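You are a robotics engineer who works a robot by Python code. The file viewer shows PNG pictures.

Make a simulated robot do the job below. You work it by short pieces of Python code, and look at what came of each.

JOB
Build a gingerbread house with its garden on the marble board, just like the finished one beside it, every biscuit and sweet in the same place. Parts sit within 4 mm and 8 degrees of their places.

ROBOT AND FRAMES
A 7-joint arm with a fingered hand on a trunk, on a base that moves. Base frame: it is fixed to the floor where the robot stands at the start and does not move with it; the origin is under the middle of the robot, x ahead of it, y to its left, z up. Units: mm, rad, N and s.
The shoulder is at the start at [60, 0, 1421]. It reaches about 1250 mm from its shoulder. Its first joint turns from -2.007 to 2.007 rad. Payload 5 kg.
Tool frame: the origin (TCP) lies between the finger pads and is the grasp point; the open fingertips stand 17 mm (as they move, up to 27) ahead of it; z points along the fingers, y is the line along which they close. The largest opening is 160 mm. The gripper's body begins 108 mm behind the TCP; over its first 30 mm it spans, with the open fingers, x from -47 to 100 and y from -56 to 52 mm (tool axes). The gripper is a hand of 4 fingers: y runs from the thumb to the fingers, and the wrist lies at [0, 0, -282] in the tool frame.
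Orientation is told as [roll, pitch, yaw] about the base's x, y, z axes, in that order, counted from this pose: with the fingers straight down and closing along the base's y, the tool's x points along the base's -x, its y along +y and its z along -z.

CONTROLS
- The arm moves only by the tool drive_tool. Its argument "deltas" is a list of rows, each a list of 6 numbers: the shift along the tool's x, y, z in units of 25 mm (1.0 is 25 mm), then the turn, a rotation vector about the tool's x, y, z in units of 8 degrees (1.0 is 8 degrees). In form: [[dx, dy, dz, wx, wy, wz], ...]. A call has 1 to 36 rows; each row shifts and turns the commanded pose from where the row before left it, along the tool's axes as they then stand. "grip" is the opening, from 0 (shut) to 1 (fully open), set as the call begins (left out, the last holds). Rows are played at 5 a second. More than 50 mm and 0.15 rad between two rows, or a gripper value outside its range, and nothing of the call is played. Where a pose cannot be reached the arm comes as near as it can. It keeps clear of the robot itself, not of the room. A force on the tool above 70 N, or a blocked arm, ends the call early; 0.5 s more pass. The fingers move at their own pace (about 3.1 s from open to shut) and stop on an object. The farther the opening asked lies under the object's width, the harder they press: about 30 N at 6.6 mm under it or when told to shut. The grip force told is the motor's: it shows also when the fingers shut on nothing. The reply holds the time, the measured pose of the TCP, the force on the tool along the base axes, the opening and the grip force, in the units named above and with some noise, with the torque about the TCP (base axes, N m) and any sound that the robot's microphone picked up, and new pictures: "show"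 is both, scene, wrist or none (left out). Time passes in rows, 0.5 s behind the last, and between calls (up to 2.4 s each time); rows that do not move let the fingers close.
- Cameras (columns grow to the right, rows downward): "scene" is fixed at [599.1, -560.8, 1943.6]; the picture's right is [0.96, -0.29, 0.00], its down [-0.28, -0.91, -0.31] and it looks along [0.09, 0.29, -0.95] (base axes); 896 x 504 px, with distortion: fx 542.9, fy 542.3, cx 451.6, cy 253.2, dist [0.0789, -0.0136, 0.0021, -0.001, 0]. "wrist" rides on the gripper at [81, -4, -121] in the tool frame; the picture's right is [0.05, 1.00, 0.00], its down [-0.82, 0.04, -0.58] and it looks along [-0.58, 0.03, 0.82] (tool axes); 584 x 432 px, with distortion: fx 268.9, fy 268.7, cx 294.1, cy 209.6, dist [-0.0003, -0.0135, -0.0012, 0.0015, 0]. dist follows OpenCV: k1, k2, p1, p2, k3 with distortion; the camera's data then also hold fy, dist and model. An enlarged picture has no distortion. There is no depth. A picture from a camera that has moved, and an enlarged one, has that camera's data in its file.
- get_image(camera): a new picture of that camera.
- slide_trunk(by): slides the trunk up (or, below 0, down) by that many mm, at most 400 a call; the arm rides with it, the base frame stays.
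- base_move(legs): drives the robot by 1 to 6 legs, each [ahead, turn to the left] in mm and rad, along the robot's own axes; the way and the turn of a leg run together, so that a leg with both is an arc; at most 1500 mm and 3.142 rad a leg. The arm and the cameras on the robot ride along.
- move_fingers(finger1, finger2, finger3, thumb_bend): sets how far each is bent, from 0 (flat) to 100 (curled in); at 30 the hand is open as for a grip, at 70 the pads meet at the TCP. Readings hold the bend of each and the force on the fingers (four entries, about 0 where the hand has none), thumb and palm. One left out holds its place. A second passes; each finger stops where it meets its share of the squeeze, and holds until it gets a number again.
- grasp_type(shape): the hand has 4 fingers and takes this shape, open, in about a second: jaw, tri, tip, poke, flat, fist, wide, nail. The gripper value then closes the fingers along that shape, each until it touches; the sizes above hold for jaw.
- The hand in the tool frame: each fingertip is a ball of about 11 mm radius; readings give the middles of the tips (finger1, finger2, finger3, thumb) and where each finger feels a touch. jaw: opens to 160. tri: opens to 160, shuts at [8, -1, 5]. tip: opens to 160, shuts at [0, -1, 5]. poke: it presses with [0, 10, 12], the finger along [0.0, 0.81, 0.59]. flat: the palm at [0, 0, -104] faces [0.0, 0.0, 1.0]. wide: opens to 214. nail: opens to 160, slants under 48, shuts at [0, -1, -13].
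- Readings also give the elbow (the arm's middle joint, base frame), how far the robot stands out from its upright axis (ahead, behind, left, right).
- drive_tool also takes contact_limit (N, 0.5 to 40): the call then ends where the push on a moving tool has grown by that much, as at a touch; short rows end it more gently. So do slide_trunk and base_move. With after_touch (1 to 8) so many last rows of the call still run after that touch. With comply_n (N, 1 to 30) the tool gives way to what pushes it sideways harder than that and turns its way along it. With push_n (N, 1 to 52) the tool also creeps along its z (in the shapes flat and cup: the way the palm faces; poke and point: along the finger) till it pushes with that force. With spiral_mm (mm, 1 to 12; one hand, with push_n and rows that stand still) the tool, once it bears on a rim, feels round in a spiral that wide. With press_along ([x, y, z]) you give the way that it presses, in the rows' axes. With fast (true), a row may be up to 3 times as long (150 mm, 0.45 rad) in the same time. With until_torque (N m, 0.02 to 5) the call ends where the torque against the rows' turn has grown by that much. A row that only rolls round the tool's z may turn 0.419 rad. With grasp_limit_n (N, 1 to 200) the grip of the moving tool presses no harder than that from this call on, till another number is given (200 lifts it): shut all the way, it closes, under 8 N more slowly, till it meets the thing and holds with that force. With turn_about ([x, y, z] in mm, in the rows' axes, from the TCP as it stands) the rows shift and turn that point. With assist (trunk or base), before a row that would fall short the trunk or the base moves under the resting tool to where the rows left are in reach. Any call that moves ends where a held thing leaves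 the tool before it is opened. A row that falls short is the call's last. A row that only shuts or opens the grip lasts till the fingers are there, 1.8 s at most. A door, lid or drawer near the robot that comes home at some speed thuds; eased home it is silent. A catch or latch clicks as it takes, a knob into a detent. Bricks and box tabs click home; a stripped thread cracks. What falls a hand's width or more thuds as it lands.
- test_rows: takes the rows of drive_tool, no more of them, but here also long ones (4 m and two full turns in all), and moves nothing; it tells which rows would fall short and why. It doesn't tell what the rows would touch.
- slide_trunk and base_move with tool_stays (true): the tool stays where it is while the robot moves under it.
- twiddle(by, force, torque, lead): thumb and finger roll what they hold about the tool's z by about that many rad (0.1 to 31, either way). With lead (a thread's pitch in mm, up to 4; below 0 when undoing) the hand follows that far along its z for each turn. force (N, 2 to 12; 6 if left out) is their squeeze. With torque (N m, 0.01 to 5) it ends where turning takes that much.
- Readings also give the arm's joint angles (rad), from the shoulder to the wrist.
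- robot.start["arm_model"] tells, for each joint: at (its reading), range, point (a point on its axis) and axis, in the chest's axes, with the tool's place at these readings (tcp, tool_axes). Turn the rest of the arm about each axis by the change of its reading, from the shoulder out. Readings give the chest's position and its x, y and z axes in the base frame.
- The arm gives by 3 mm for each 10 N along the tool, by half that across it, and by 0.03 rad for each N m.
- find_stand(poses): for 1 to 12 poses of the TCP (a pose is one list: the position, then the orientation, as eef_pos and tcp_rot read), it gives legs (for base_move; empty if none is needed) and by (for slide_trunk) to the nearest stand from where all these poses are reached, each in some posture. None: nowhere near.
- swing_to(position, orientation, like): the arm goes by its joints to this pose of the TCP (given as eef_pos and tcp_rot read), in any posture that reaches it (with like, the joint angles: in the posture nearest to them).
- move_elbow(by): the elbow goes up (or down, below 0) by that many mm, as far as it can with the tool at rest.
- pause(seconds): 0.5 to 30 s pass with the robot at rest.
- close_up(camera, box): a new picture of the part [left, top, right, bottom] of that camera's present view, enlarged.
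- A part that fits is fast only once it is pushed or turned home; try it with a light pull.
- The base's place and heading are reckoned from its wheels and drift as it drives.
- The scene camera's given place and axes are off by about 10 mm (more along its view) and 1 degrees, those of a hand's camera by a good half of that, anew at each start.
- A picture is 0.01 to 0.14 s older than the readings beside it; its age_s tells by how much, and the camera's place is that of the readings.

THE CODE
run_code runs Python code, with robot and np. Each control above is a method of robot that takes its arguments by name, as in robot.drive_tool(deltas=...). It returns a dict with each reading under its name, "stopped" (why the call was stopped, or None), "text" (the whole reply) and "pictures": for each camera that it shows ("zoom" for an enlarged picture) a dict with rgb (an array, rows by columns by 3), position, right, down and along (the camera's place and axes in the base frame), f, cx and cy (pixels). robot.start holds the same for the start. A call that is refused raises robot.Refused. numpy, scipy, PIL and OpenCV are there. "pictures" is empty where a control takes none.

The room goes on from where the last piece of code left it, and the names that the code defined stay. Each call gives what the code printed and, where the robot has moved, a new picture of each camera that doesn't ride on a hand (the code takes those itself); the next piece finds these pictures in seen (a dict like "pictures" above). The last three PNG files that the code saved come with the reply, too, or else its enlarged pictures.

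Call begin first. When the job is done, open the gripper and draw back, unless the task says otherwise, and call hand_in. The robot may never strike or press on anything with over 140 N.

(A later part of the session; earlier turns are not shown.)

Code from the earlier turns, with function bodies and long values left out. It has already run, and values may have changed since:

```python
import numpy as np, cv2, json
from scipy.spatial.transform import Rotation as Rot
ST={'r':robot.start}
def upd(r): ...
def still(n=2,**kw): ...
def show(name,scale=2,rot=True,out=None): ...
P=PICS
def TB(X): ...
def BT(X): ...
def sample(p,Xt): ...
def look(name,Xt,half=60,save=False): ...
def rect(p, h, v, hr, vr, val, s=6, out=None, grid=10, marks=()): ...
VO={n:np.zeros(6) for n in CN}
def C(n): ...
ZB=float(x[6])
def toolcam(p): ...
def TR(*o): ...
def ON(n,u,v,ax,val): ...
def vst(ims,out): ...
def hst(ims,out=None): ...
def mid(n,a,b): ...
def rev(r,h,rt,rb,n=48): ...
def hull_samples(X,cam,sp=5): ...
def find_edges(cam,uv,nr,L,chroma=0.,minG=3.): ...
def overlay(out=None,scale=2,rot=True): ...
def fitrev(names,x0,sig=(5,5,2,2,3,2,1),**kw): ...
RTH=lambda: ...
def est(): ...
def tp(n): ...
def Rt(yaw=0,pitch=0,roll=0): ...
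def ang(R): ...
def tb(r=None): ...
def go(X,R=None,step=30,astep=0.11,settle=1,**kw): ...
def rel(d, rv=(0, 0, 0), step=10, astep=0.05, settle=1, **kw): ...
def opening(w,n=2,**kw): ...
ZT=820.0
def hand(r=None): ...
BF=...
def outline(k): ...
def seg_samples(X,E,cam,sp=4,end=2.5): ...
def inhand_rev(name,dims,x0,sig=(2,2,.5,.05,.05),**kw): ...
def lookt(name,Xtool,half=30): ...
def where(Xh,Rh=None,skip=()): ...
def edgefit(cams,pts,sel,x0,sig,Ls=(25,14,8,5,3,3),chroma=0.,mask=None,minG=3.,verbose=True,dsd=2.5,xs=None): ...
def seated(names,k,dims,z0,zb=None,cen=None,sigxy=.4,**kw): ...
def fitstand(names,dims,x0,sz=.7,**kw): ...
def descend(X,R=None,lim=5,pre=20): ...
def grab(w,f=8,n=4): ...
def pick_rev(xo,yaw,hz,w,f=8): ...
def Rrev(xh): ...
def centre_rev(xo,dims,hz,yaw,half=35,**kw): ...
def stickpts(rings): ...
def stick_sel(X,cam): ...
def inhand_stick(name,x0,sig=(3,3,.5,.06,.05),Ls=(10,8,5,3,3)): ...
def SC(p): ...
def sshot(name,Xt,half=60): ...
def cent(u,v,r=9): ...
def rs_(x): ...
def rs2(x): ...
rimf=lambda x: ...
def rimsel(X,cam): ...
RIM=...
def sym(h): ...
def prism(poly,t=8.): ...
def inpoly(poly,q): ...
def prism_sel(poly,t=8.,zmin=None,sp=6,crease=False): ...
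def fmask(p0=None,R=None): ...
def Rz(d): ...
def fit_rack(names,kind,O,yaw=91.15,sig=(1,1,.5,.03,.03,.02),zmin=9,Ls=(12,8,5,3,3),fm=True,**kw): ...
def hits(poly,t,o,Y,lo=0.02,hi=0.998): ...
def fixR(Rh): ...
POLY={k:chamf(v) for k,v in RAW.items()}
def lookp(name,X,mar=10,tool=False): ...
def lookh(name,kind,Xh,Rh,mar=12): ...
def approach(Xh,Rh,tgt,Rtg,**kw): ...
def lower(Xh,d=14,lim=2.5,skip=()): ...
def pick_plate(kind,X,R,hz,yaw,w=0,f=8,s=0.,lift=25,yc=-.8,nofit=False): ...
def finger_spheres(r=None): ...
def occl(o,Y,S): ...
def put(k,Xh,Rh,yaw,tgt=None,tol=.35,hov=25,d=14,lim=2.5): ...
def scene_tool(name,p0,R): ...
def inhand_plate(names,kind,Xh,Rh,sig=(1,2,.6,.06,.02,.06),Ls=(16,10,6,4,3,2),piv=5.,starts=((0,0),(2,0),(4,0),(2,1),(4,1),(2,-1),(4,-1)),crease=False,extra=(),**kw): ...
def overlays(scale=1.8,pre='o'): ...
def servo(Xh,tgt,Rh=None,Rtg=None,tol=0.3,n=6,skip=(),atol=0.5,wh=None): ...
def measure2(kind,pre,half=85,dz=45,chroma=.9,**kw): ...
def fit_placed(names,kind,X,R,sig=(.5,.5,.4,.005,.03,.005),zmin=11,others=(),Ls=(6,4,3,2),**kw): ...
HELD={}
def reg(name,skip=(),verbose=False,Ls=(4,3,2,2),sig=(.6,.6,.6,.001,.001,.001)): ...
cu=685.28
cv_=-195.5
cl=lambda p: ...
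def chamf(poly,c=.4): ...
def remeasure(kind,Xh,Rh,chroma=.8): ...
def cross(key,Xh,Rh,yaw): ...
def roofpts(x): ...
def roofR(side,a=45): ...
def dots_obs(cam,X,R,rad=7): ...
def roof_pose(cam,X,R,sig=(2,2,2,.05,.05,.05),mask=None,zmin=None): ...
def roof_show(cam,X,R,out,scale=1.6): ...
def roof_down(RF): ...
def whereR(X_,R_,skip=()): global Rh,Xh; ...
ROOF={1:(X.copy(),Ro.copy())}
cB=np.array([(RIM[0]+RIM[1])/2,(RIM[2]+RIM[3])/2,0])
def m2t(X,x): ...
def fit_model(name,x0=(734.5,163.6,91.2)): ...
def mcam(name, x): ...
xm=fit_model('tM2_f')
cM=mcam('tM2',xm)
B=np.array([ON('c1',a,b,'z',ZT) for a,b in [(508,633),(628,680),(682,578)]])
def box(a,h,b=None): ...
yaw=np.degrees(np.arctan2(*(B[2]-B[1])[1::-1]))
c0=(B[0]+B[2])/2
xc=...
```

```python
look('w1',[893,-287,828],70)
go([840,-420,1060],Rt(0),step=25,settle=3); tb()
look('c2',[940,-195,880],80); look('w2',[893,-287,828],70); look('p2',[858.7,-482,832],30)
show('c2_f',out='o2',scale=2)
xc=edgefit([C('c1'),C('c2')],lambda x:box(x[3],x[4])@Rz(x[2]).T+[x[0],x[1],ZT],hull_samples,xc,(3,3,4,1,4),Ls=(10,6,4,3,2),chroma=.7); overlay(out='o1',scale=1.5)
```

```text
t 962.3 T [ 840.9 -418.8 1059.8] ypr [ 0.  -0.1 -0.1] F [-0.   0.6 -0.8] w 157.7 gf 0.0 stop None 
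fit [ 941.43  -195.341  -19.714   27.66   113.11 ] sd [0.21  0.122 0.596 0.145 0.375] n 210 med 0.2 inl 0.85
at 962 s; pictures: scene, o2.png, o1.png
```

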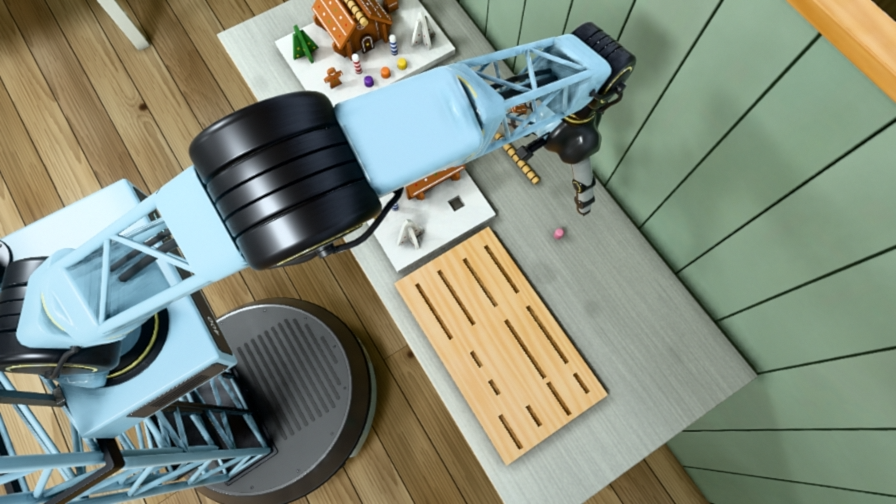

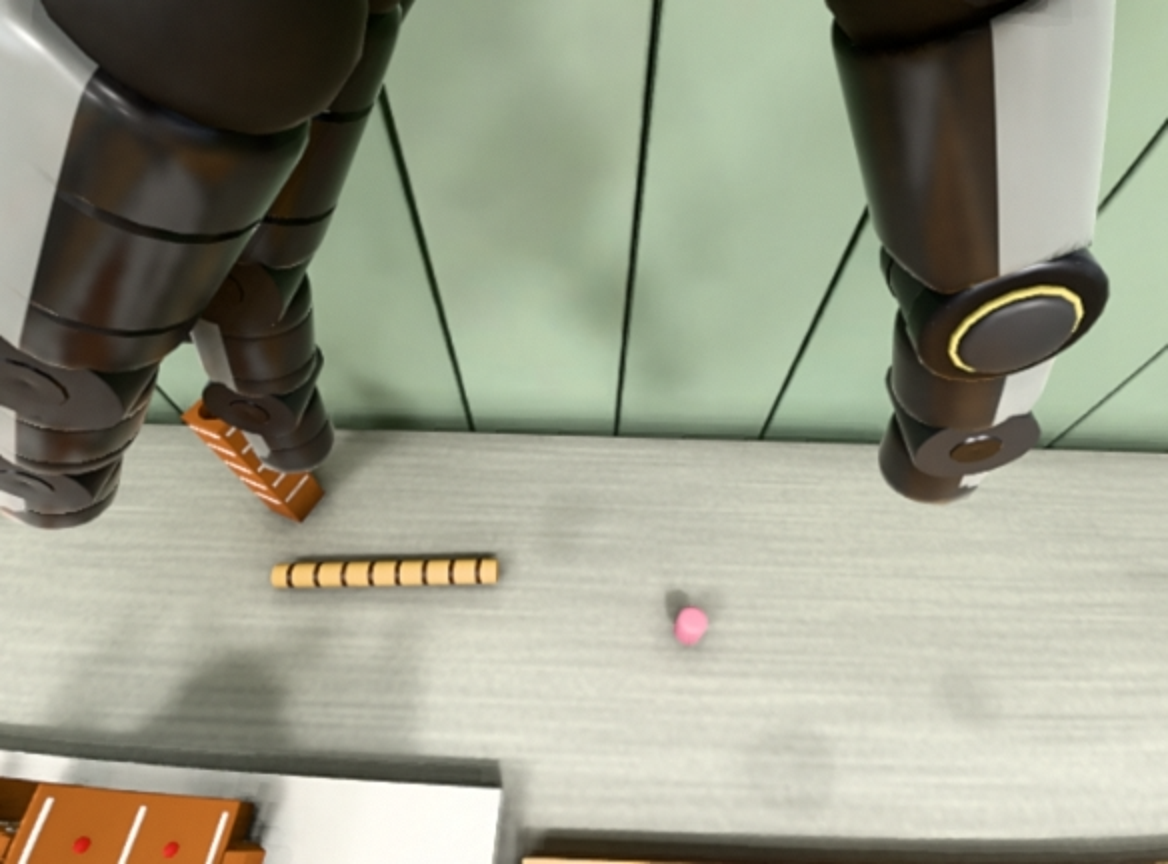

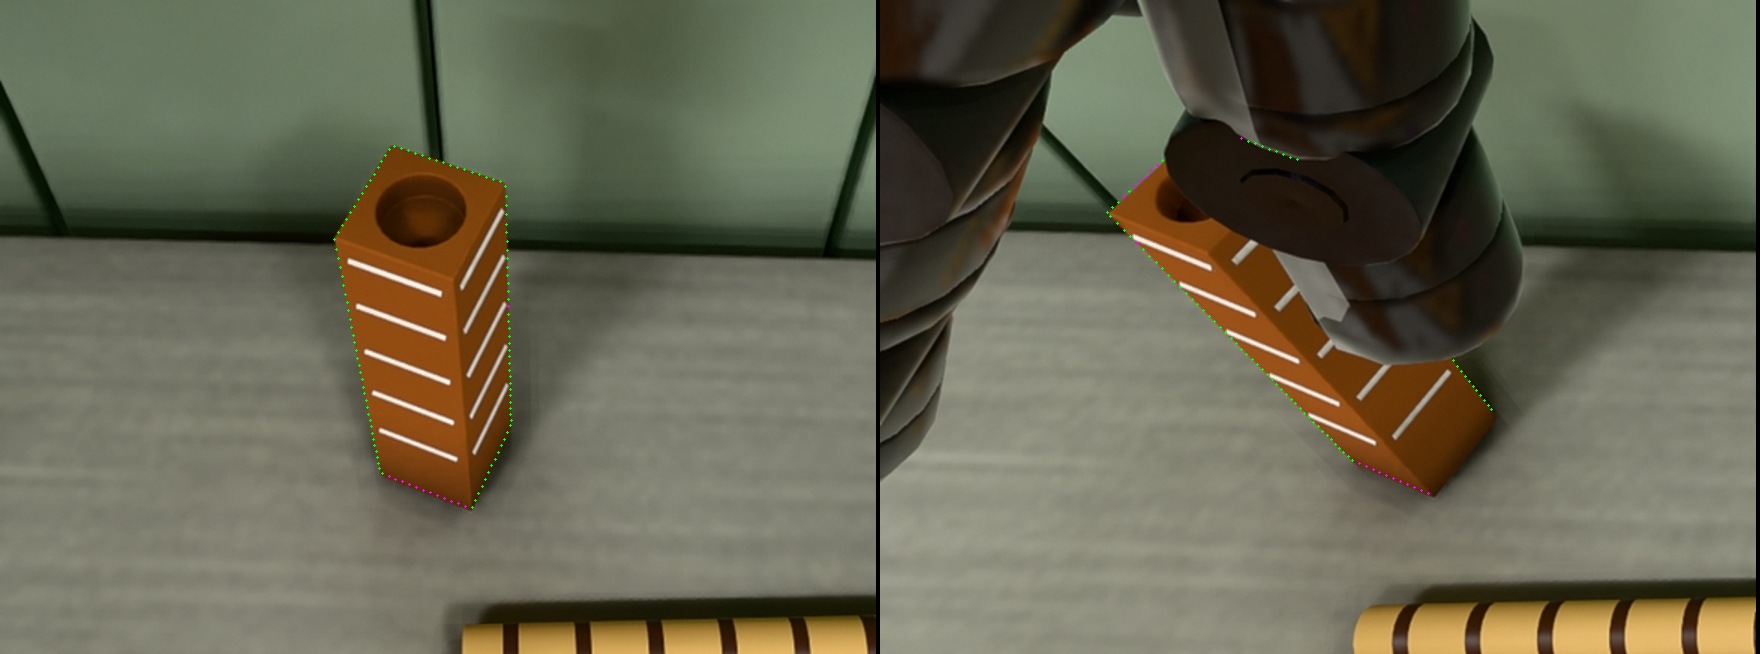

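```python
for U in (1010,1020,1030,1040):
    print(U,[ON('c1_f',a,b,'u',U)[1].round(1) for a,b in [(693,447),(822,5)]],[ON('c2_f',a,b,'u',U)[1].round(1) for a,b in [(471,430),(383,90)]],'|',[ON('c1_f',a,b,'u',U)[1].round(1) for a,b in [(837,452),(885,372)]],[ON('c2_f',a,b,'u',U)[1].round(1) for a,b in [(617,434),(657,0)]])
def cyl(r,L,n=48):
    t=np.arange(n)*2*np.pi/n
    return np.array([[r*np.cos(a),y,r*np.sin(a)] for y in (-L/2,L/2) for a in t])
e1=ON('c1_f',553,601,'z',828); e2=ON('c1_f',779,596,'z',828); print(e1,e2); m=(e1+e2)/2; yw=np.degrees(np.arctan2(-(e1-e2)[0],(e1-e2)[1]))
xw=edgefit([C('w1'),C('w2')],lambda x:cyl(x[3],x[4])@Rz(x[2]).T+[x[0],x[1],ZT+x[3]],hull_samples,[m[0],m[1],yw,8,150],(3,3,3,1,4),Ls=(8,6,4,3,2),chroma=.7); overlay(out='o1',scale=1.5)
xp=fitrev(['p2'],[858.7,-482,ZT,8.9,25.5,4,1.5],sig=(5,5,.1,1,2,1,.5),chroma=.7); overlay(out='o2',scale=1.5)
print(ST['r']['stands out'],ST['r']['joint angles'])
```

```text
1010 [np.float64(-307.8), np.float64(-305.5)] [np.float64(-316.7), np.float64(-318.9)] | [np.float64(-421.8), np.float64(-416.6)] [np.float64(-435.7), np.float64(-434.4)]
1020 [np.float64(-311.0), np.float64(-308.6)] [np.float64(-312.7), np.float64(-315.1)] | [np.float64(-429.6), np.float64(-424.2)] [np.float64(-436.4), np.float64(-435.0)]
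1030 [np.float64(-314.2), np.float64(-311.7)] [np.float64(-308.8), np.float64(-311.2)] | [np.float64(-437.4), np.float64(-431.8)] [np.float64(-437.1), np.float64(-435.7)]
1040 [np.float64(-317.4), np.float64(-314.9)] [np.float64(-304.9), np.float64(-307.4)] | [np.float64(-445.2), np.float64(-439.3)] [np.float64(-437.8), np.float64(-436.4)]
[ 879.196 -205.526  828.   ] [ 890.135 -356.832  828.   ]
fit [ 884.934 -279.914    4.195    7.929  149.422] sd [0.05  0.152 0.064 0.045 0.306] n 376 med 0.15 inl 0.95
fit [ 858.631 -484.061  820.       8.949   25.025    4.083    1.531] sd [0.244 0.169 0.1   0.126 1.178 0.94  0.491] n 66 med 0.09 inl 1.0
[867.0, 310.0, 350.0, 350.0] [0.536, 0.787, 0.599, 1.48, -0.489, 1.021, -1.367]
at 962 s; pictures: o1.png, o2.png
```

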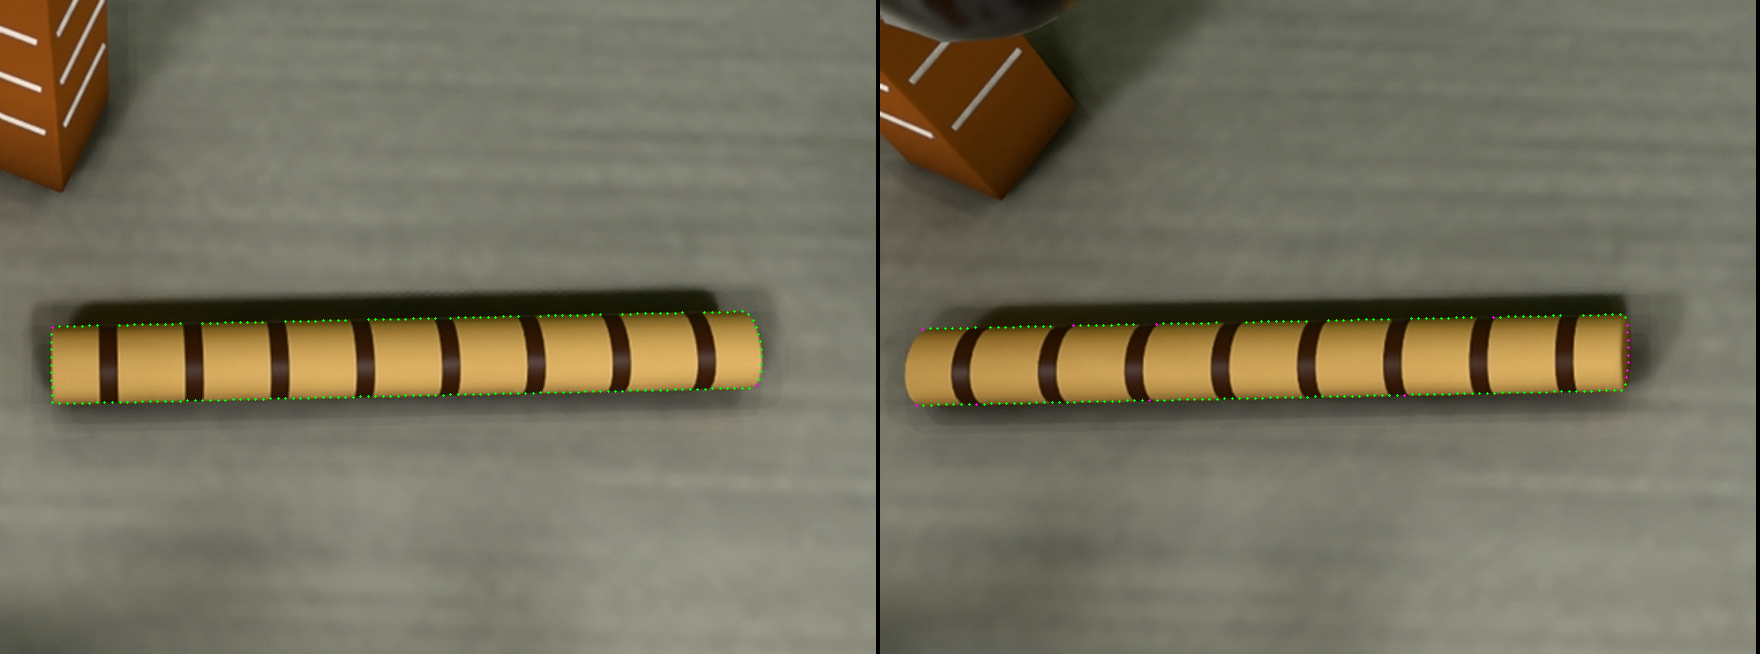

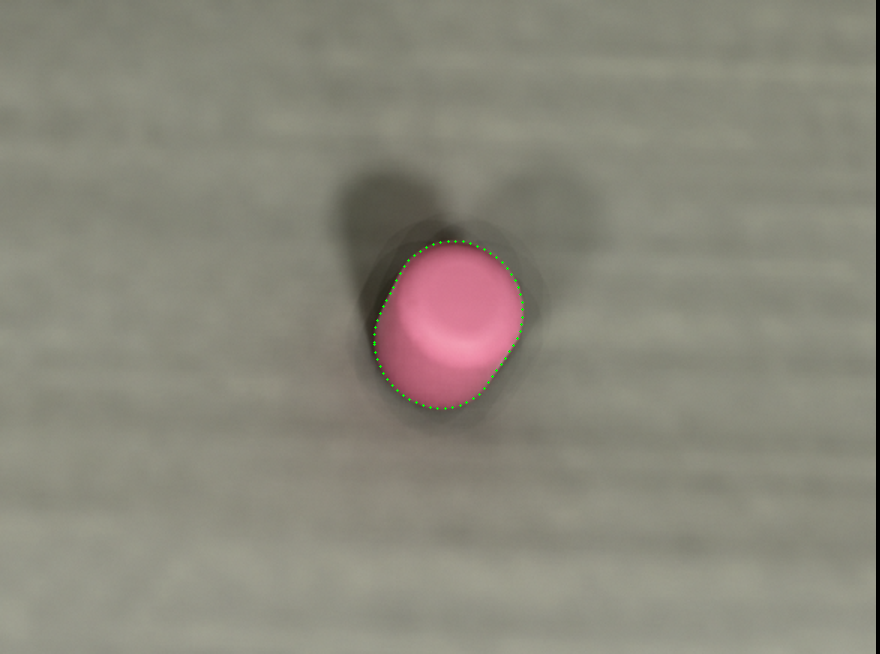

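```python
go([820,-330,1060],Rt(-19.8,-15),step=20,astep=.08); 
r=upd(robot.grasp_type(shape='jaw')); r=opening(50,4); tb(); hand(); print(r['stands out'])
Rc=Rt(-19.8,-15)
go([900,-200,1040],Rc,step=15,settle=1); tb(); print(ST['r']['stands out'])
go([938,-195,985],Rc,step=8,settle=3,contact_limit=4); tb(); hand(); print(ST['r']['stands out'])
def fit_chim(names,x0,sig=(3,3,4,1,3)):
    ms={id(c):fmask(*tp(n)) for n in names for c in [C(n)]}
    cams=[C(n) for n in names]; fms=[fmask(*tp(n)) for n in names]
    mk=lambda Y,c:fms[[i for i,q in enumerate(cams) if q is c][0]](Y,c)
    return edgefit(cams,lambda x:box(x[3],x[4])@Rz(x[2]).T+[x[0],x[1],ZT],hull_samples,x0,sig,Ls=(10,6,4,3,2),chroma=.7,mask=mk)
lookp('c3',box(xc[3],xc[4])@Rz(xc[2]).T+[xc[0],xc[1],ZT],15); xc=fit_chim(['c3'],xc); overlay(out='o1',scale=2); show('c3_f',out='o2',scale=1.5)
```

```text
t 969.1 T [ 820.3 -330.4 1059.4] ypr [-19.4 -14.7  -0.1] F [ 0.3  1.  -0.1] w 49.7 gf 0.0 stop None 
   tips [[29.6, 35.8, 5.6], [-0.2, 34.5, 7.8], [-30.3, 36.5, 6.6], [-0.4, -37.4, 4.8]] touch None ff [0.1, 0.1, 0.0, 0.0, 0.1, 0.0]
[851.0, 310.0, 350.0, 350.0]
t 971.7 T [ 902.6 -199.4 1042.4] ypr [-20.2 -15.    0.2] F [0.  0.  0.7] w 49.7 gf 0.0 stop None 
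[937.0, 310.0, 350.0, 350.0]
t 975.2 T [ 938.1 -196.4  985.5] ypr [-20.1 -15.   -0.1] F [ 1.2 -0.2  0.5] w 49.7 gf 0.1 stop None 
   tips [[29.6, 35.8, 5.6], [-0.2, 34.5, 7.8], [-30.3, 36.5, 6.6], [-0.4, -37.4, 4.8]] touch None ff [0.0, 0.1, 0.1, 0.1, 0.0, 0.0]
[972.0, 310.0, 350.0, 350.0]
fit [ 942.324 -196.444  -19.833   27.703  114.104] sd [0.203 0.102 0.358 0.115 0.323] n 178 med 0.1 inl 1.0
at 975 s; pictures: scene, o1.png, o2.png
```

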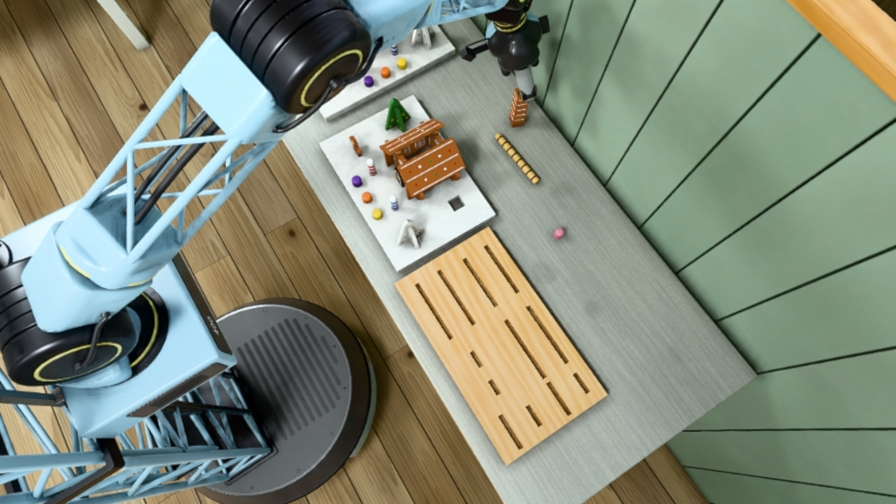

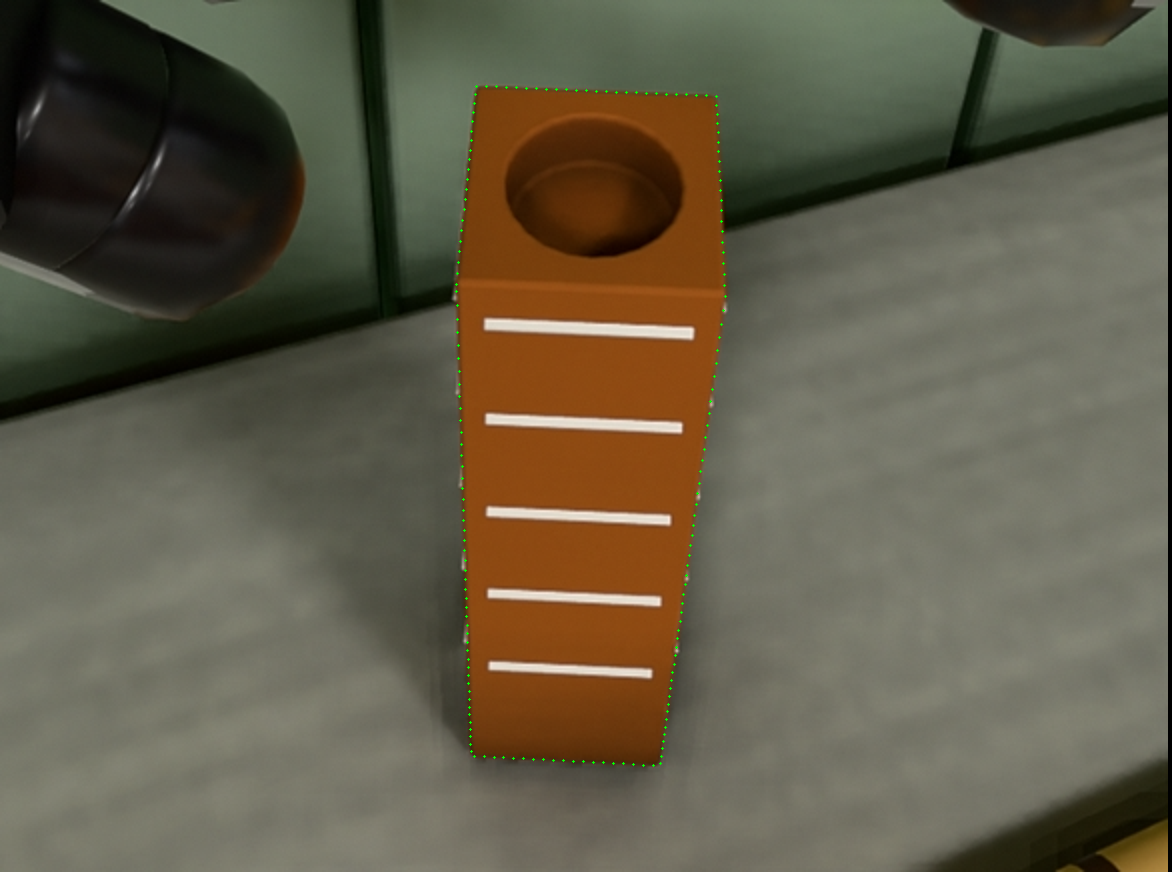

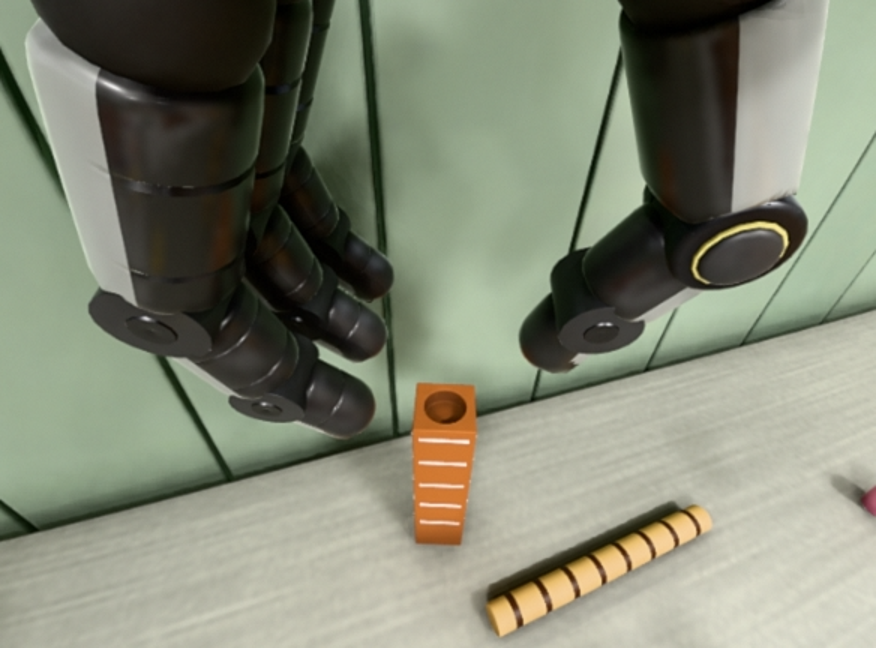

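```python
CH=(27.75,114.0)
pin=np.array([0,-1.0,5.5])
Rc=Rt(xc[2],-15); tgp=np.array([xc[0],xc[1],ZT+99])-Rc@pin
go(tgp+[0,0,40],Rc,step=8,settle=1,contact_limit=4)
r=go(tgp,Rc,step=3,settle=2,contact_limit=2.5); tb(); hand(); print(r['stands out'])
for it in range(3):
    lookp('c4',box(*CH)@Rz(xc[2]).T+[xc[0],xc[1],ZT],15); xc=fit_chim(['c4'],[*xc[:3],*CH],(3,3,2,.1,.5)); p0,Rg=tp('c4')
    t=Rg.T@(np.array([xc[0],xc[1],ZT+99])-p0)-pin; print('off',t,'yaw',xc[2]-ang(Rg)[0])
    if it==2 or (abs(t[0])<1 and abs(t[1])<.6): break
    d=Rg@t; rel([d[0],d[1],0],settle=2,contact_limit=3)
overlay(out='o1',scale=1.5)
pre=(Rg.T@(np.array([xc[0],xc[1],ZT])-p0),Rg.T@Rz(xc[2])); print(pre)
```

```text
t 979.8 T [ 941.4 -195.3  923.1] ypr [-19.6 -15.1   0.1] F [ 0.1 -0.2  0.9] w 49.7 gf 0.0 stop None 
   tips [[29.6, 35.8, 5.6], [-0.2, 34.5, 7.8], [-30.3, 36.5, 6.6], [-0.4, -37.4, 4.8]] touch None ff [0.1, 0.1, 0.1, 0.1, 0.0, 0.0]
[975.0, 310.0, 350.0, 350.0]
fit [ 941.131 -195.675  -19.581   27.671  113.714] sd [0.194 0.103 0.386 0.073 0.182] n 184 med 0.13 inl 1.0
off [ 0.42   0.693 -0.727] yaw 0.06043835812494436
fit [ 941.103 -195.965  -19.439   27.742  114.244] sd [0.203 0.108 0.403 0.075 0.188] n 184 med 0.2 inl 1.0
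off [-0.65   0.31   0.238] yaw 0.18329103008542091
(array([ 25.215,  -0.932, 101.3  ]), array([[-0.965,  0.003, -0.261],
       [ 0.003,  1.   ,  0.002],
       [ 0.261,  0.002, -0.965]]))
at 981 s; pictures: scene, o1.png
```

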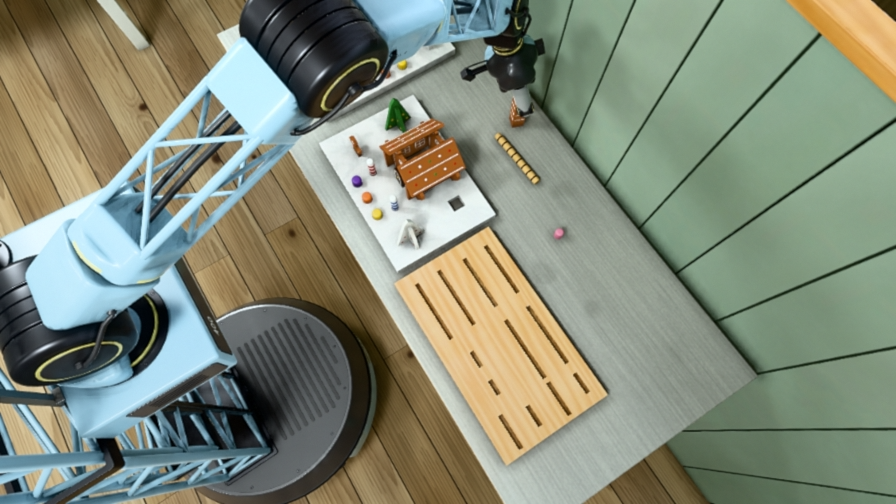

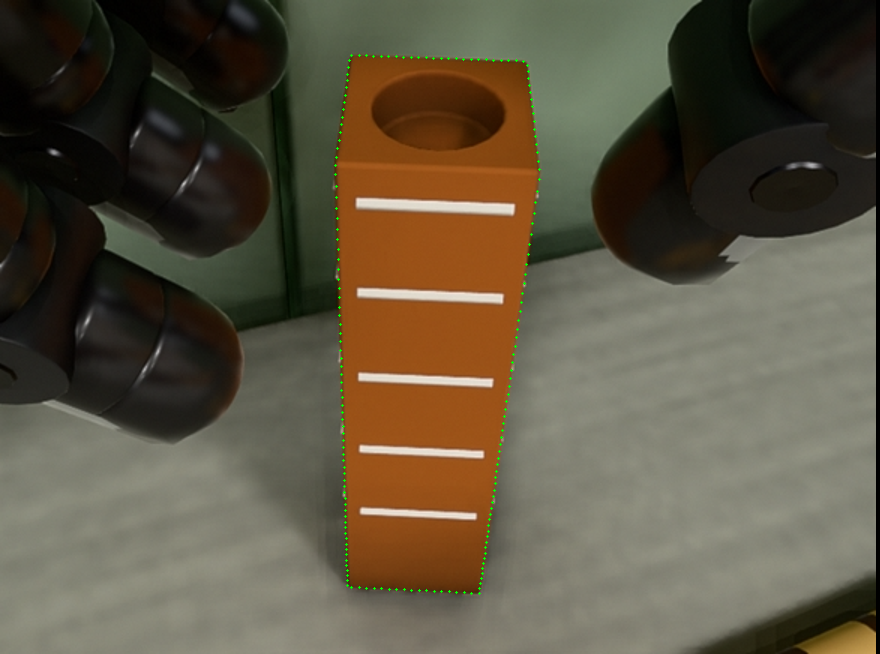

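```python
def inhand_box(name,Xh,Rh,sig=(1.,2,1.,.06,.03,.04),verbose=True):
    lookp(name,box(*CH)@Rh.T+Xh,15,True); cam=toolcam(P[name]); fm=fmask(); c0=np.array([0,0,99.]); B=box(*CH)-c0; Pp=Xh+Rh@c0
    x=edgefit([cam],lambda x:B@(Rot.from_rotvec(x[3:]).as_matrix()@Rh).T+Pp+x[:3],hull_samples,np.zeros(6),sig,Ls=(20,12,6,4,3,2),chroma=.7,mask=fm,verbose=verbose)
    R=Rot.from_rotvec(x[3:]).as_matrix()@Rh; X=Pp+x[:3]-R@c0; print('  X',X,'pivot',Pp+x[:3],'turn',np.degrees(x[3:])); return X,R
r=opening(34,2); r=grab(20,10,6)
Xh,Rh=inhand_box('h3',*pre); overlay(out='o1',scale=1.5)
```

```text
t 985.3 T [ 939.8 -193.8  923.2] ypr [-19.6 -15.1   0.2] F [ 0.   0.5 -0.5] w 22.0 gf 9.7 stop None 
   tips [[28.8, 15.0, 5.8], [0.1, 23.6, 7.2], [-30.4, 14.6, 4.7], [-0.8, -22.8, 3.2]] touch [None, [1.1, 16.3, 5.4], None, [0.0, -12.2, 4.4]] ff [0.0, 6.1, 0.0, 0.0, 5.9, 0.0]
fit [-0.216  2.438 -0.488  0.041  0.003  0.008] sd [0.366 0.079 0.375 0.003 0.004 0.007] n 167 med 0.11 inl 1.0
  X [ 25.291  -2.251 100.649] pivot [-0.865  1.748  5.251] turn [2.374 0.165 0.44 ]
at 985 s; pictures: scene, o1.png
```

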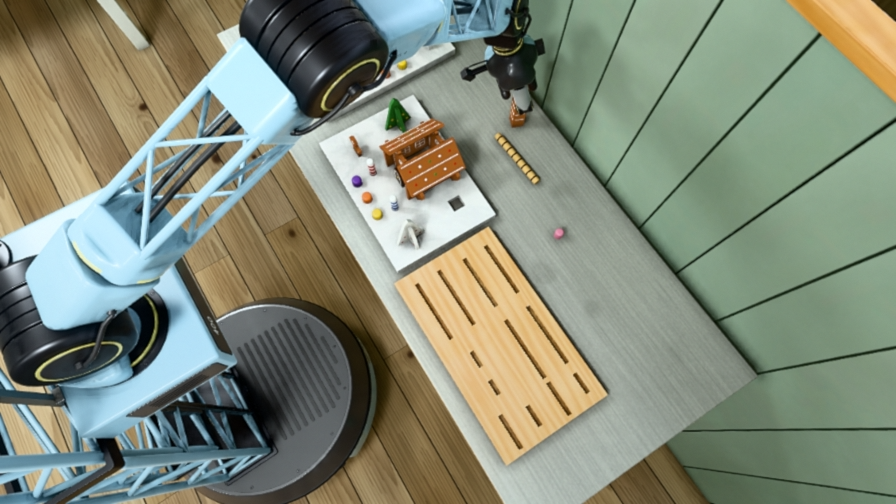

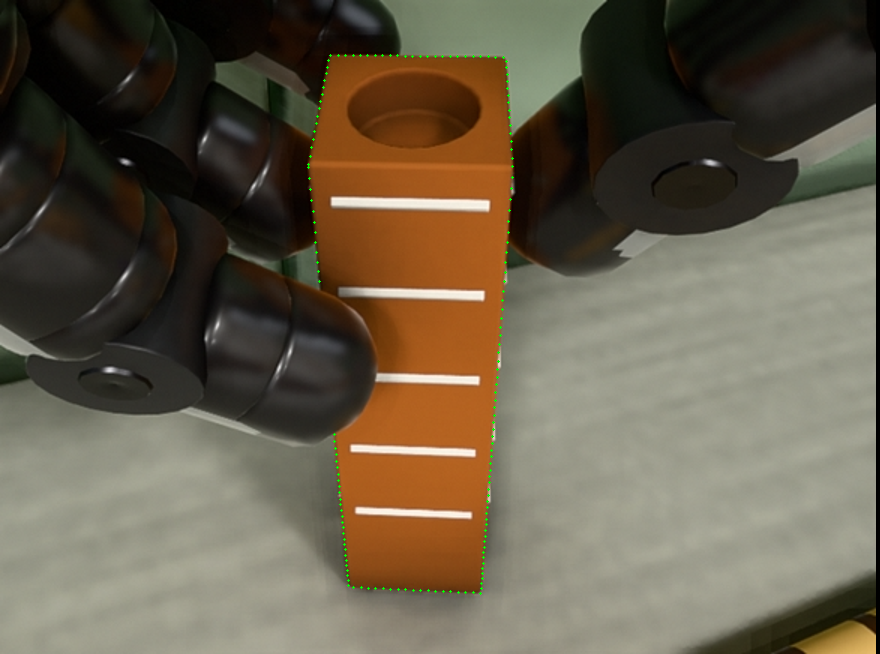

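```python
r=grab(20,14,4)
r=rel([0,0,12],step=2,settle=1); tb(); hand()
Xh,Rh=inhand_box('h3',Xh,Rh)
r=rel([-25,0,60],step=6,settle=0); r=rel([-60,0,50],step=10,settle=2); tb(); hand()
Xh,Rh=inhand_box('h3',Xh,Rh); overlay(out='o1',scale=1.5)
```

```text
t 986.5 T [ 939.9 -193.9  923.2] ypr [-19.6 -15.1   0.2] F [-0.7  1.  -0.4] w 22.0 gf 9.9 stop None 
   tips [[28.8, 15.0, 5.8], [0.1, 23.6, 7.2], [-30.4, 14.6, 4.7], [-0.8, -22.8, 3.2]] touch [None, [0.4, 15.9, 5.5], None, [0.2, -12.2, 3.9]] ff [0.1, 6.1, 0.1, 0.1, 5.9, 0.0]
t 988.1 T [ 939.8 -194.9  936.5] ypr [-19.6 -15.1   0.2] F [-1.1 -0.2 -0.7] w 20.7 gf 8.5 stop None 
   tips [[28.8, 15.0, 5.8], [0.1, 23.6, 7.2], [-30.4, 14.6, 4.7], [0.0, -23.1, 3.7]] touch [None, [0.4, 14.9, 5.7], None, [0.5, -13.0, 4.5]] ff [0.1, 6.1, 0.0, 0.0, 6.0, 0.0]
fit [ 0.125 -0.311  0.375 -0.005 -0.    -0.002] sd [0.352 0.076 0.363 0.003 0.004 0.007] n 167 med 0.11 inl 0.99
  X [ 25.367  -2.176 101.053] pivot [-0.74   1.437  5.626] turn [-0.271 -0.024 -0.142]
t 993.2 T [ 855.3 -194.  1046.1] ypr [-19.6 -15.1   0.1] F [ 0.3  0.4 -0.3] w 21.3 gf 4.5 stop None 
   tips [[30.3, 18.1, 6.9], [0.6, 22.8, 6.8], [-29.8, 17.4, 4.8], [-0.2, -23.7, 3.3]] touch [None, [0.5, 14.7, 6.5], None, [0.1, -13.3, 4.3]] ff [0.0, 4.3, 0.0, 0.0, 4.3, 0.0]
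fit [ 0.125 -0.778  0.376 -0.011  0.002  0.   ] sd [0.328 0.073 0.34  0.003 0.004 0.007] n 169 med 0.1 inl 1.0
  X [ 25.699  -1.895 101.407] pivot [-0.615  0.659  6.002] turn [-0.635  0.124  0.001]
at 993 s; pictures: scene, o1.png
```

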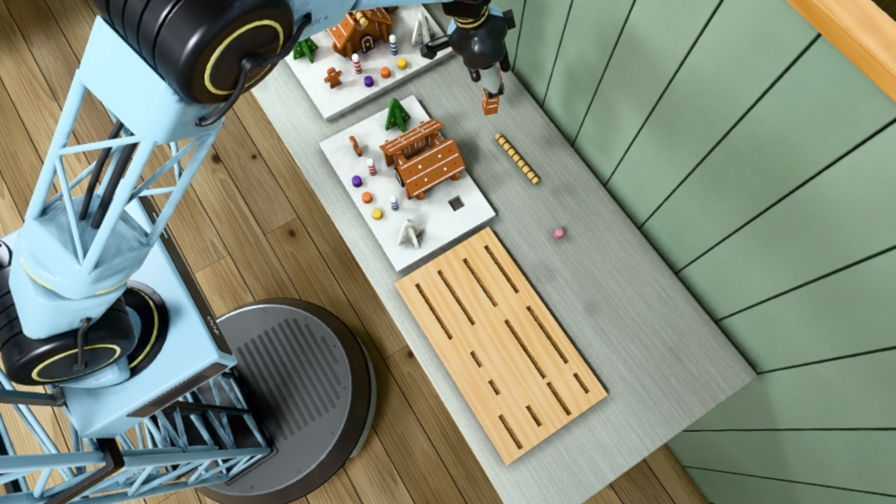

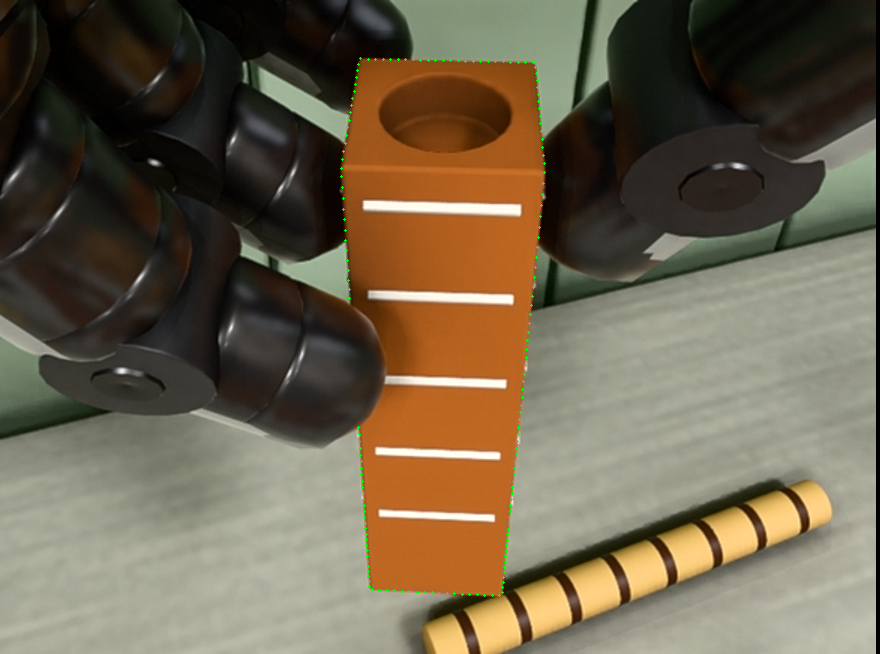

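```python
r=grab(10,10,5)
Xh,Rh=inhand_box('h3',Xh,Rh)
r=still(10); tb(); hand()
Xh,Rh=inhand_box('h3',Xh,Rh); overlay(out='o1',scale=1.5)
```

```text
t 994.9 T [ 855.3 -194.  1046.1] ypr [-19.6 -15.1   0.1] F [-0.6 -0.4 -0.5] w 19.5 gf 9.4 stop None 
   tips [[29.6, 14.7, 4.0], [0.4, 24.4, 7.4], [-29.5, 14.3, 5.2], [0.2, -23.5, 3.5]] touch [None, [0.5, 15.7, 6.1], None, [-0.4, -11.6, 3.7]] ff [0.0, 7.0, 0.1, 0.0, 7.1, 0.0]
fit [-0.049  1.082 -0.087  0.021  0.001  0.001] sd [0.353 0.075 0.362 0.003 0.004 0.007] n 164 med 0.13 inl 0.99
  X [ 25.724  -2.794 101.225] pivot [-0.664  1.742  5.915] turn [1.199 0.044 0.033]
t 997.0 T [ 855.3 -194.  1046.1] ypr [-19.6 -15.1   0.1] F [ 0.   0.5 -0.3] w 19.5 gf 10.0 stop None 
   tips [[29.6, 14.7, 4.0], [0.4, 24.4, 7.4], [-29.5, 14.3, 5.2], [0.2, -23.5, 3.5]] touch [None, [0.6, 15.2, 6.2], None, [0.4, -11.3, 4.2]] ff [0.0, 7.1, 0.0, 0.0, 7.0, 0.1]
fit [ 0.007  0.012 -0.007 -0.    -0.    -0.   ] sd [0.355 0.076 0.365 0.003 0.004 0.007] n 164 med 0.14 inl 0.99
  X [ 25.725  -2.78  101.22 ] pivot [-0.657  1.753  5.908] turn [-0.003 -0.004 -0.006]
at 997 s; pictures: scene, o1.png
```

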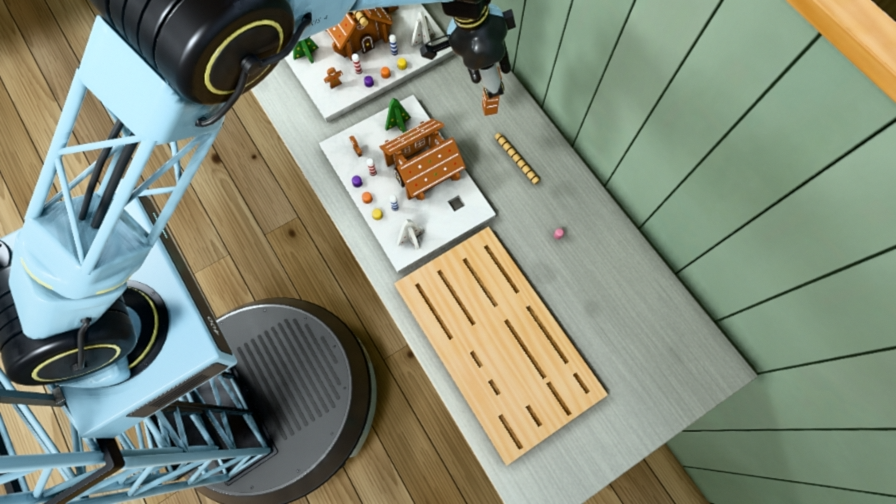

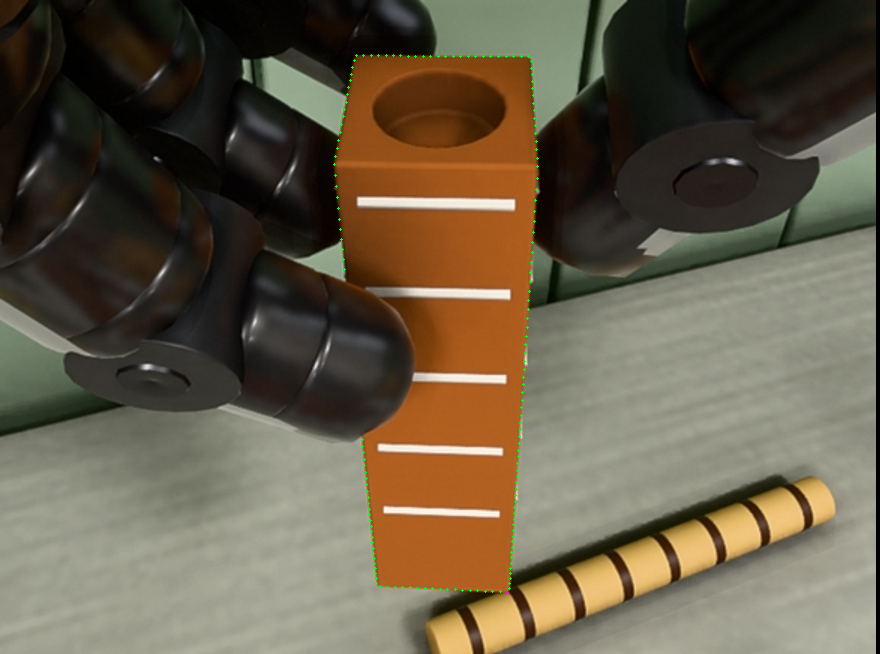

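```python
POLY['chim']=np.array([[18,-3],[18,120],[-18,120],[-18,-3.]])
def whereC(X_,R_,skip=()):
    global Xh,Rh
    Xh,Rh=inhand_box('h3',Xh,Rh,sig=(.4,1,.4,.03,.02,.02),verbose=False); HELD.update(kind='chim',X=Xh,R=Rh@Rz(90))
    p0,R=reg('h3_f',skip=skip); return p0+R@Xh,R@Rh,p0
tgc=np.array([*BF['chim'][:2],ZB]); I3=np.eye(3)
approach(Xh,Rh,[820,-318,ZB+100],I3,step=12,astep=.05)
approach(Xh,Rh,tgc+[0,-5,90],I3,step=12)
approach(Xh,Rh,tgc+[0,-1,25],I3,step=8,contact_limit=4); tb(); hand()
X,Ro,p0=servo(Xh,tgc+[0,0,12],Rh,I3,tol=.5,n=2,atol=.5,wh=whereC); tb()
overlay(out='o2',scale=1.6); print(VO['h3_f'])
```

```text
t 1005.6 T [ 705.4 -310.6  969. ] ypr [  0.4 -15.5   2.8] F [ 0.3 -0.2 -0.9] w 19.3 gf 10.2 stop None 
   tips [[29.6, 14.7, 4.0], [0.4, 24.4, 7.4], [-29.5, 14.3, 5.2], [0.2, -23.5, 3.5]] touch [None, [0.7, 15.3, 7.1], None, [0.5, -12.8, 4.1]] ff [0.0, 7.2, 0.0, 0.0, 7.2, 0.1]
  X [ 25.82   -2.406 101.298] pivot [-0.647  1.481  5.981] turn [-0.387  0.051  0.005]
  err [ 0.92 -1.35 14.11] rot [ 0.37 -0.06  0.26] n 79
  X [ 25.823  -2.451 101.304] pivot [-0.661  1.45   5.992] turn [0.013 0.009 0.018]
  err [ 0.05 -0.23 -0.36] rot [ 0.39  0.04 -0.22] n 83
t 1006.8 T [ 703.5 -309.4  955.9] ypr [ -0.1 -15.6   2.9] F [-0.3  0.2 -1.1] w 19.3 gf 9.8 stop None 
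[-0.819  0.515 -0.234 -0.001  0.002  0.   ]
at 1007 s; pictures: scene, o2.png
```

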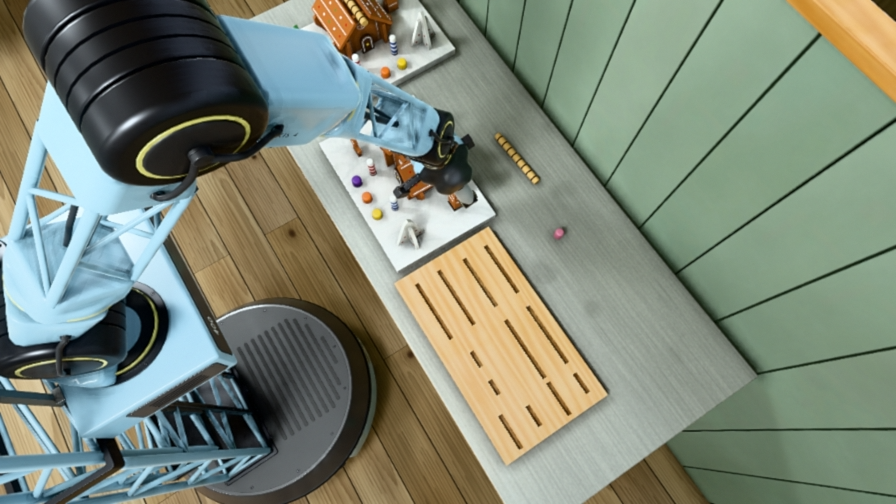

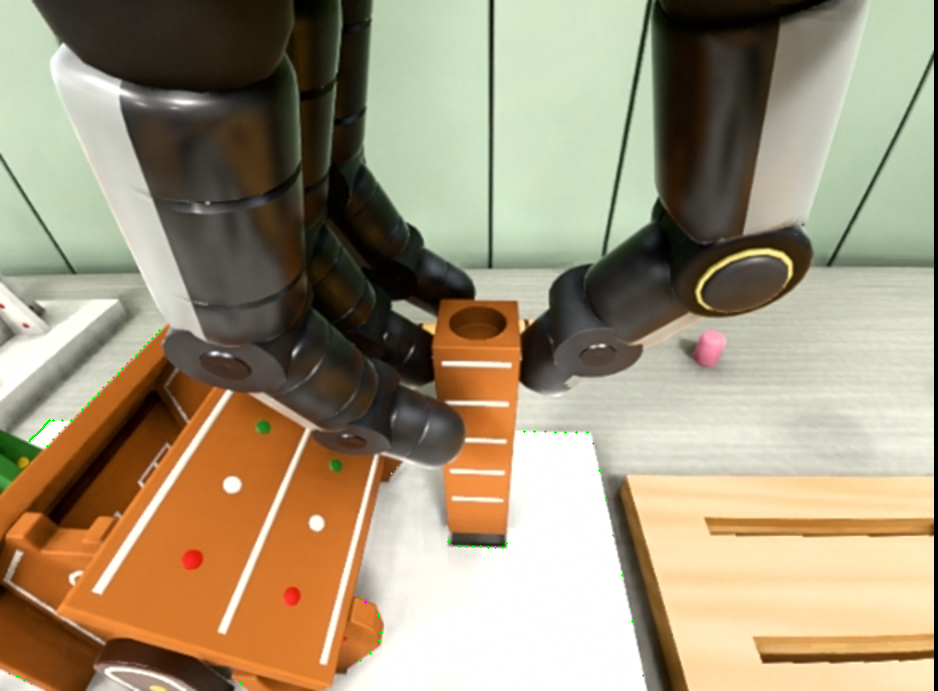

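```python
X,Ro,p0=servo(Xh,tgc+[0,0,2.5],Rh,I3,tol=.35,n=4,atol=.5,wh=whereC); tb()
look('z1',tgc,25); VO['z1']=VO['h3_f']; show('z1',out='o1',scale=1.2)
if np.all(abs((X-tgc)[:2])<.6):
    r=rel([0,0,-14],step=1,contact_limit=2.2); tb(); hand(); print(r['wrist_torque'])
    X,Ro,p0=whereC(0,0,skip=['chim']); print('bottom',X-tgc,np.degrees(Rot.from_matrix(Ro).as_rotvec()))
    look('z2',tgc,25); show('z2',out='o2',scale=1.2)
```

```text
X [ 25.823  -2.449 101.312] pivot [-0.672  1.451  6.003] turn [-0.001  0.006 -0.002]
  err [ 0.04 -0.27  9.16] rot [ 0.4   0.04 -0.22] n 84
  X [ 27.726  -2.269 100.711] pivot [-0.706  1.474  5.956] turn [-0.096  1.168 -0.002]
  err [-2.11  0.11 -0.11] rot [ 0.47  1.08 -0.1 ] n 72
  X [29.802 -1.922 99.953] pivot [-0.709  1.505  5.835] turn [-0.201  1.263 -0.032]
  err [-2.5   0.25  0.37] rot [0.2  1.54 0.03] n 99
  X [32.116 -1.669 99.037] pivot [-0.734  1.553  5.702] turn [-0.119  1.429  0.019]
  err [-2.55  0.95  0.27] rot [0.26 1.45 0.11] n 129
  X [34.189 -1.428 98.146] pivot [-0.764  1.552  5.57 ] turn [-0.133  1.295  0.043]
  err [-2.02 -0.58 -0.67] rot [-0.02  1.06  0.11] n 203
t 1010.5 T [ 703.4 -309.6  944. ] ypr [  0.2 -19.6   1.8] F [-0.7 -1.1 -0.5] w 19.3 gf 9.7 stop None
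at 1011 s; pictures: scene, o1.png
```

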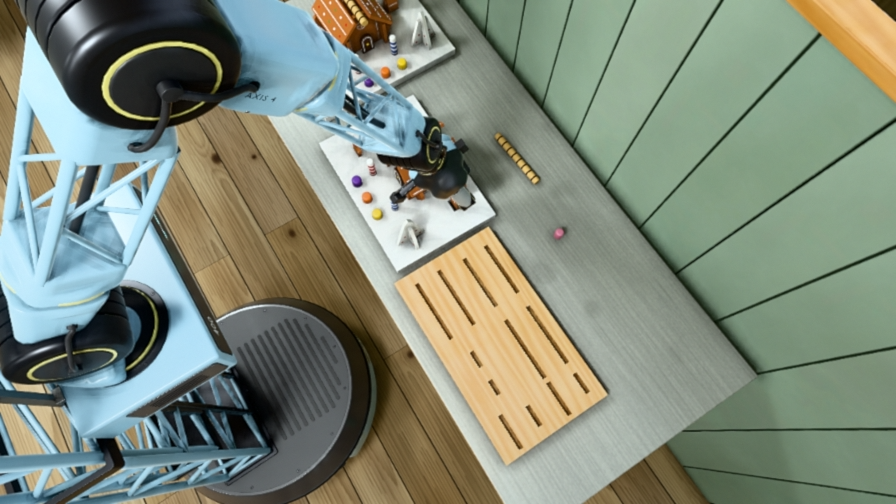

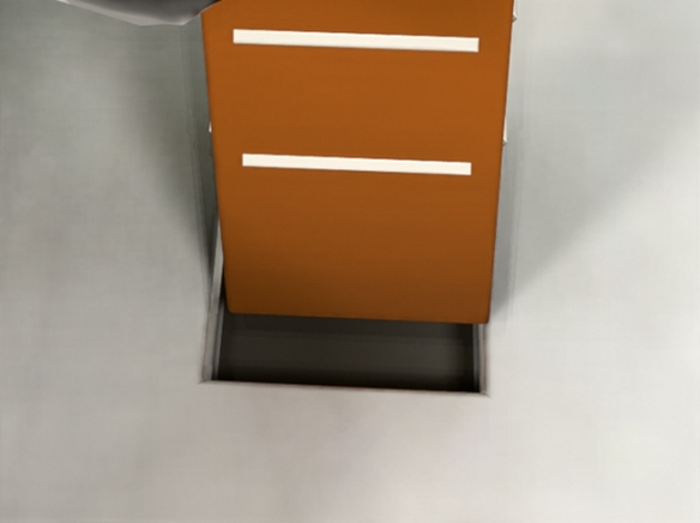

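```python
r=rel([0,0,25],step=4,settle=2); tb()
Xg=np.array([25.823,-2.449,101.312]); Pg=np.array([-.672,1.451,6.003]); zg=(Pg-Xg)/np.linalg.norm(Pg-Xg)
rv_=np.cross(Rh[:,2],zg); Rg0=Rot.from_rotvec(rv_).as_matrix()@Rh
Xh,Rh=inhand_box('h3',Xg,Rg0,sig=(.4,1,.4,.03,.02,.02)); overlay(out='o1',scale=1.5)
```

```text
t 1012.4 T [ 703.2 -309.3  969.2] ypr [  0.2 -19.5   1.8] F [ 0.   0.8 -0.3] w 19.3 gf 10.4 stop None 
fit [-0.004  0.002  0.018  0.001  0.002  0.005] sd [0.245 0.08  0.252 0.003 0.003 0.007] n 166 med 0.1 inl 0.99
  X [ 26.065  -2.432 101.261] pivot [-0.688  1.452  6.024] turn [0.064 0.138 0.26 ]
at 1012 s; pictures: scene, o1.png
```

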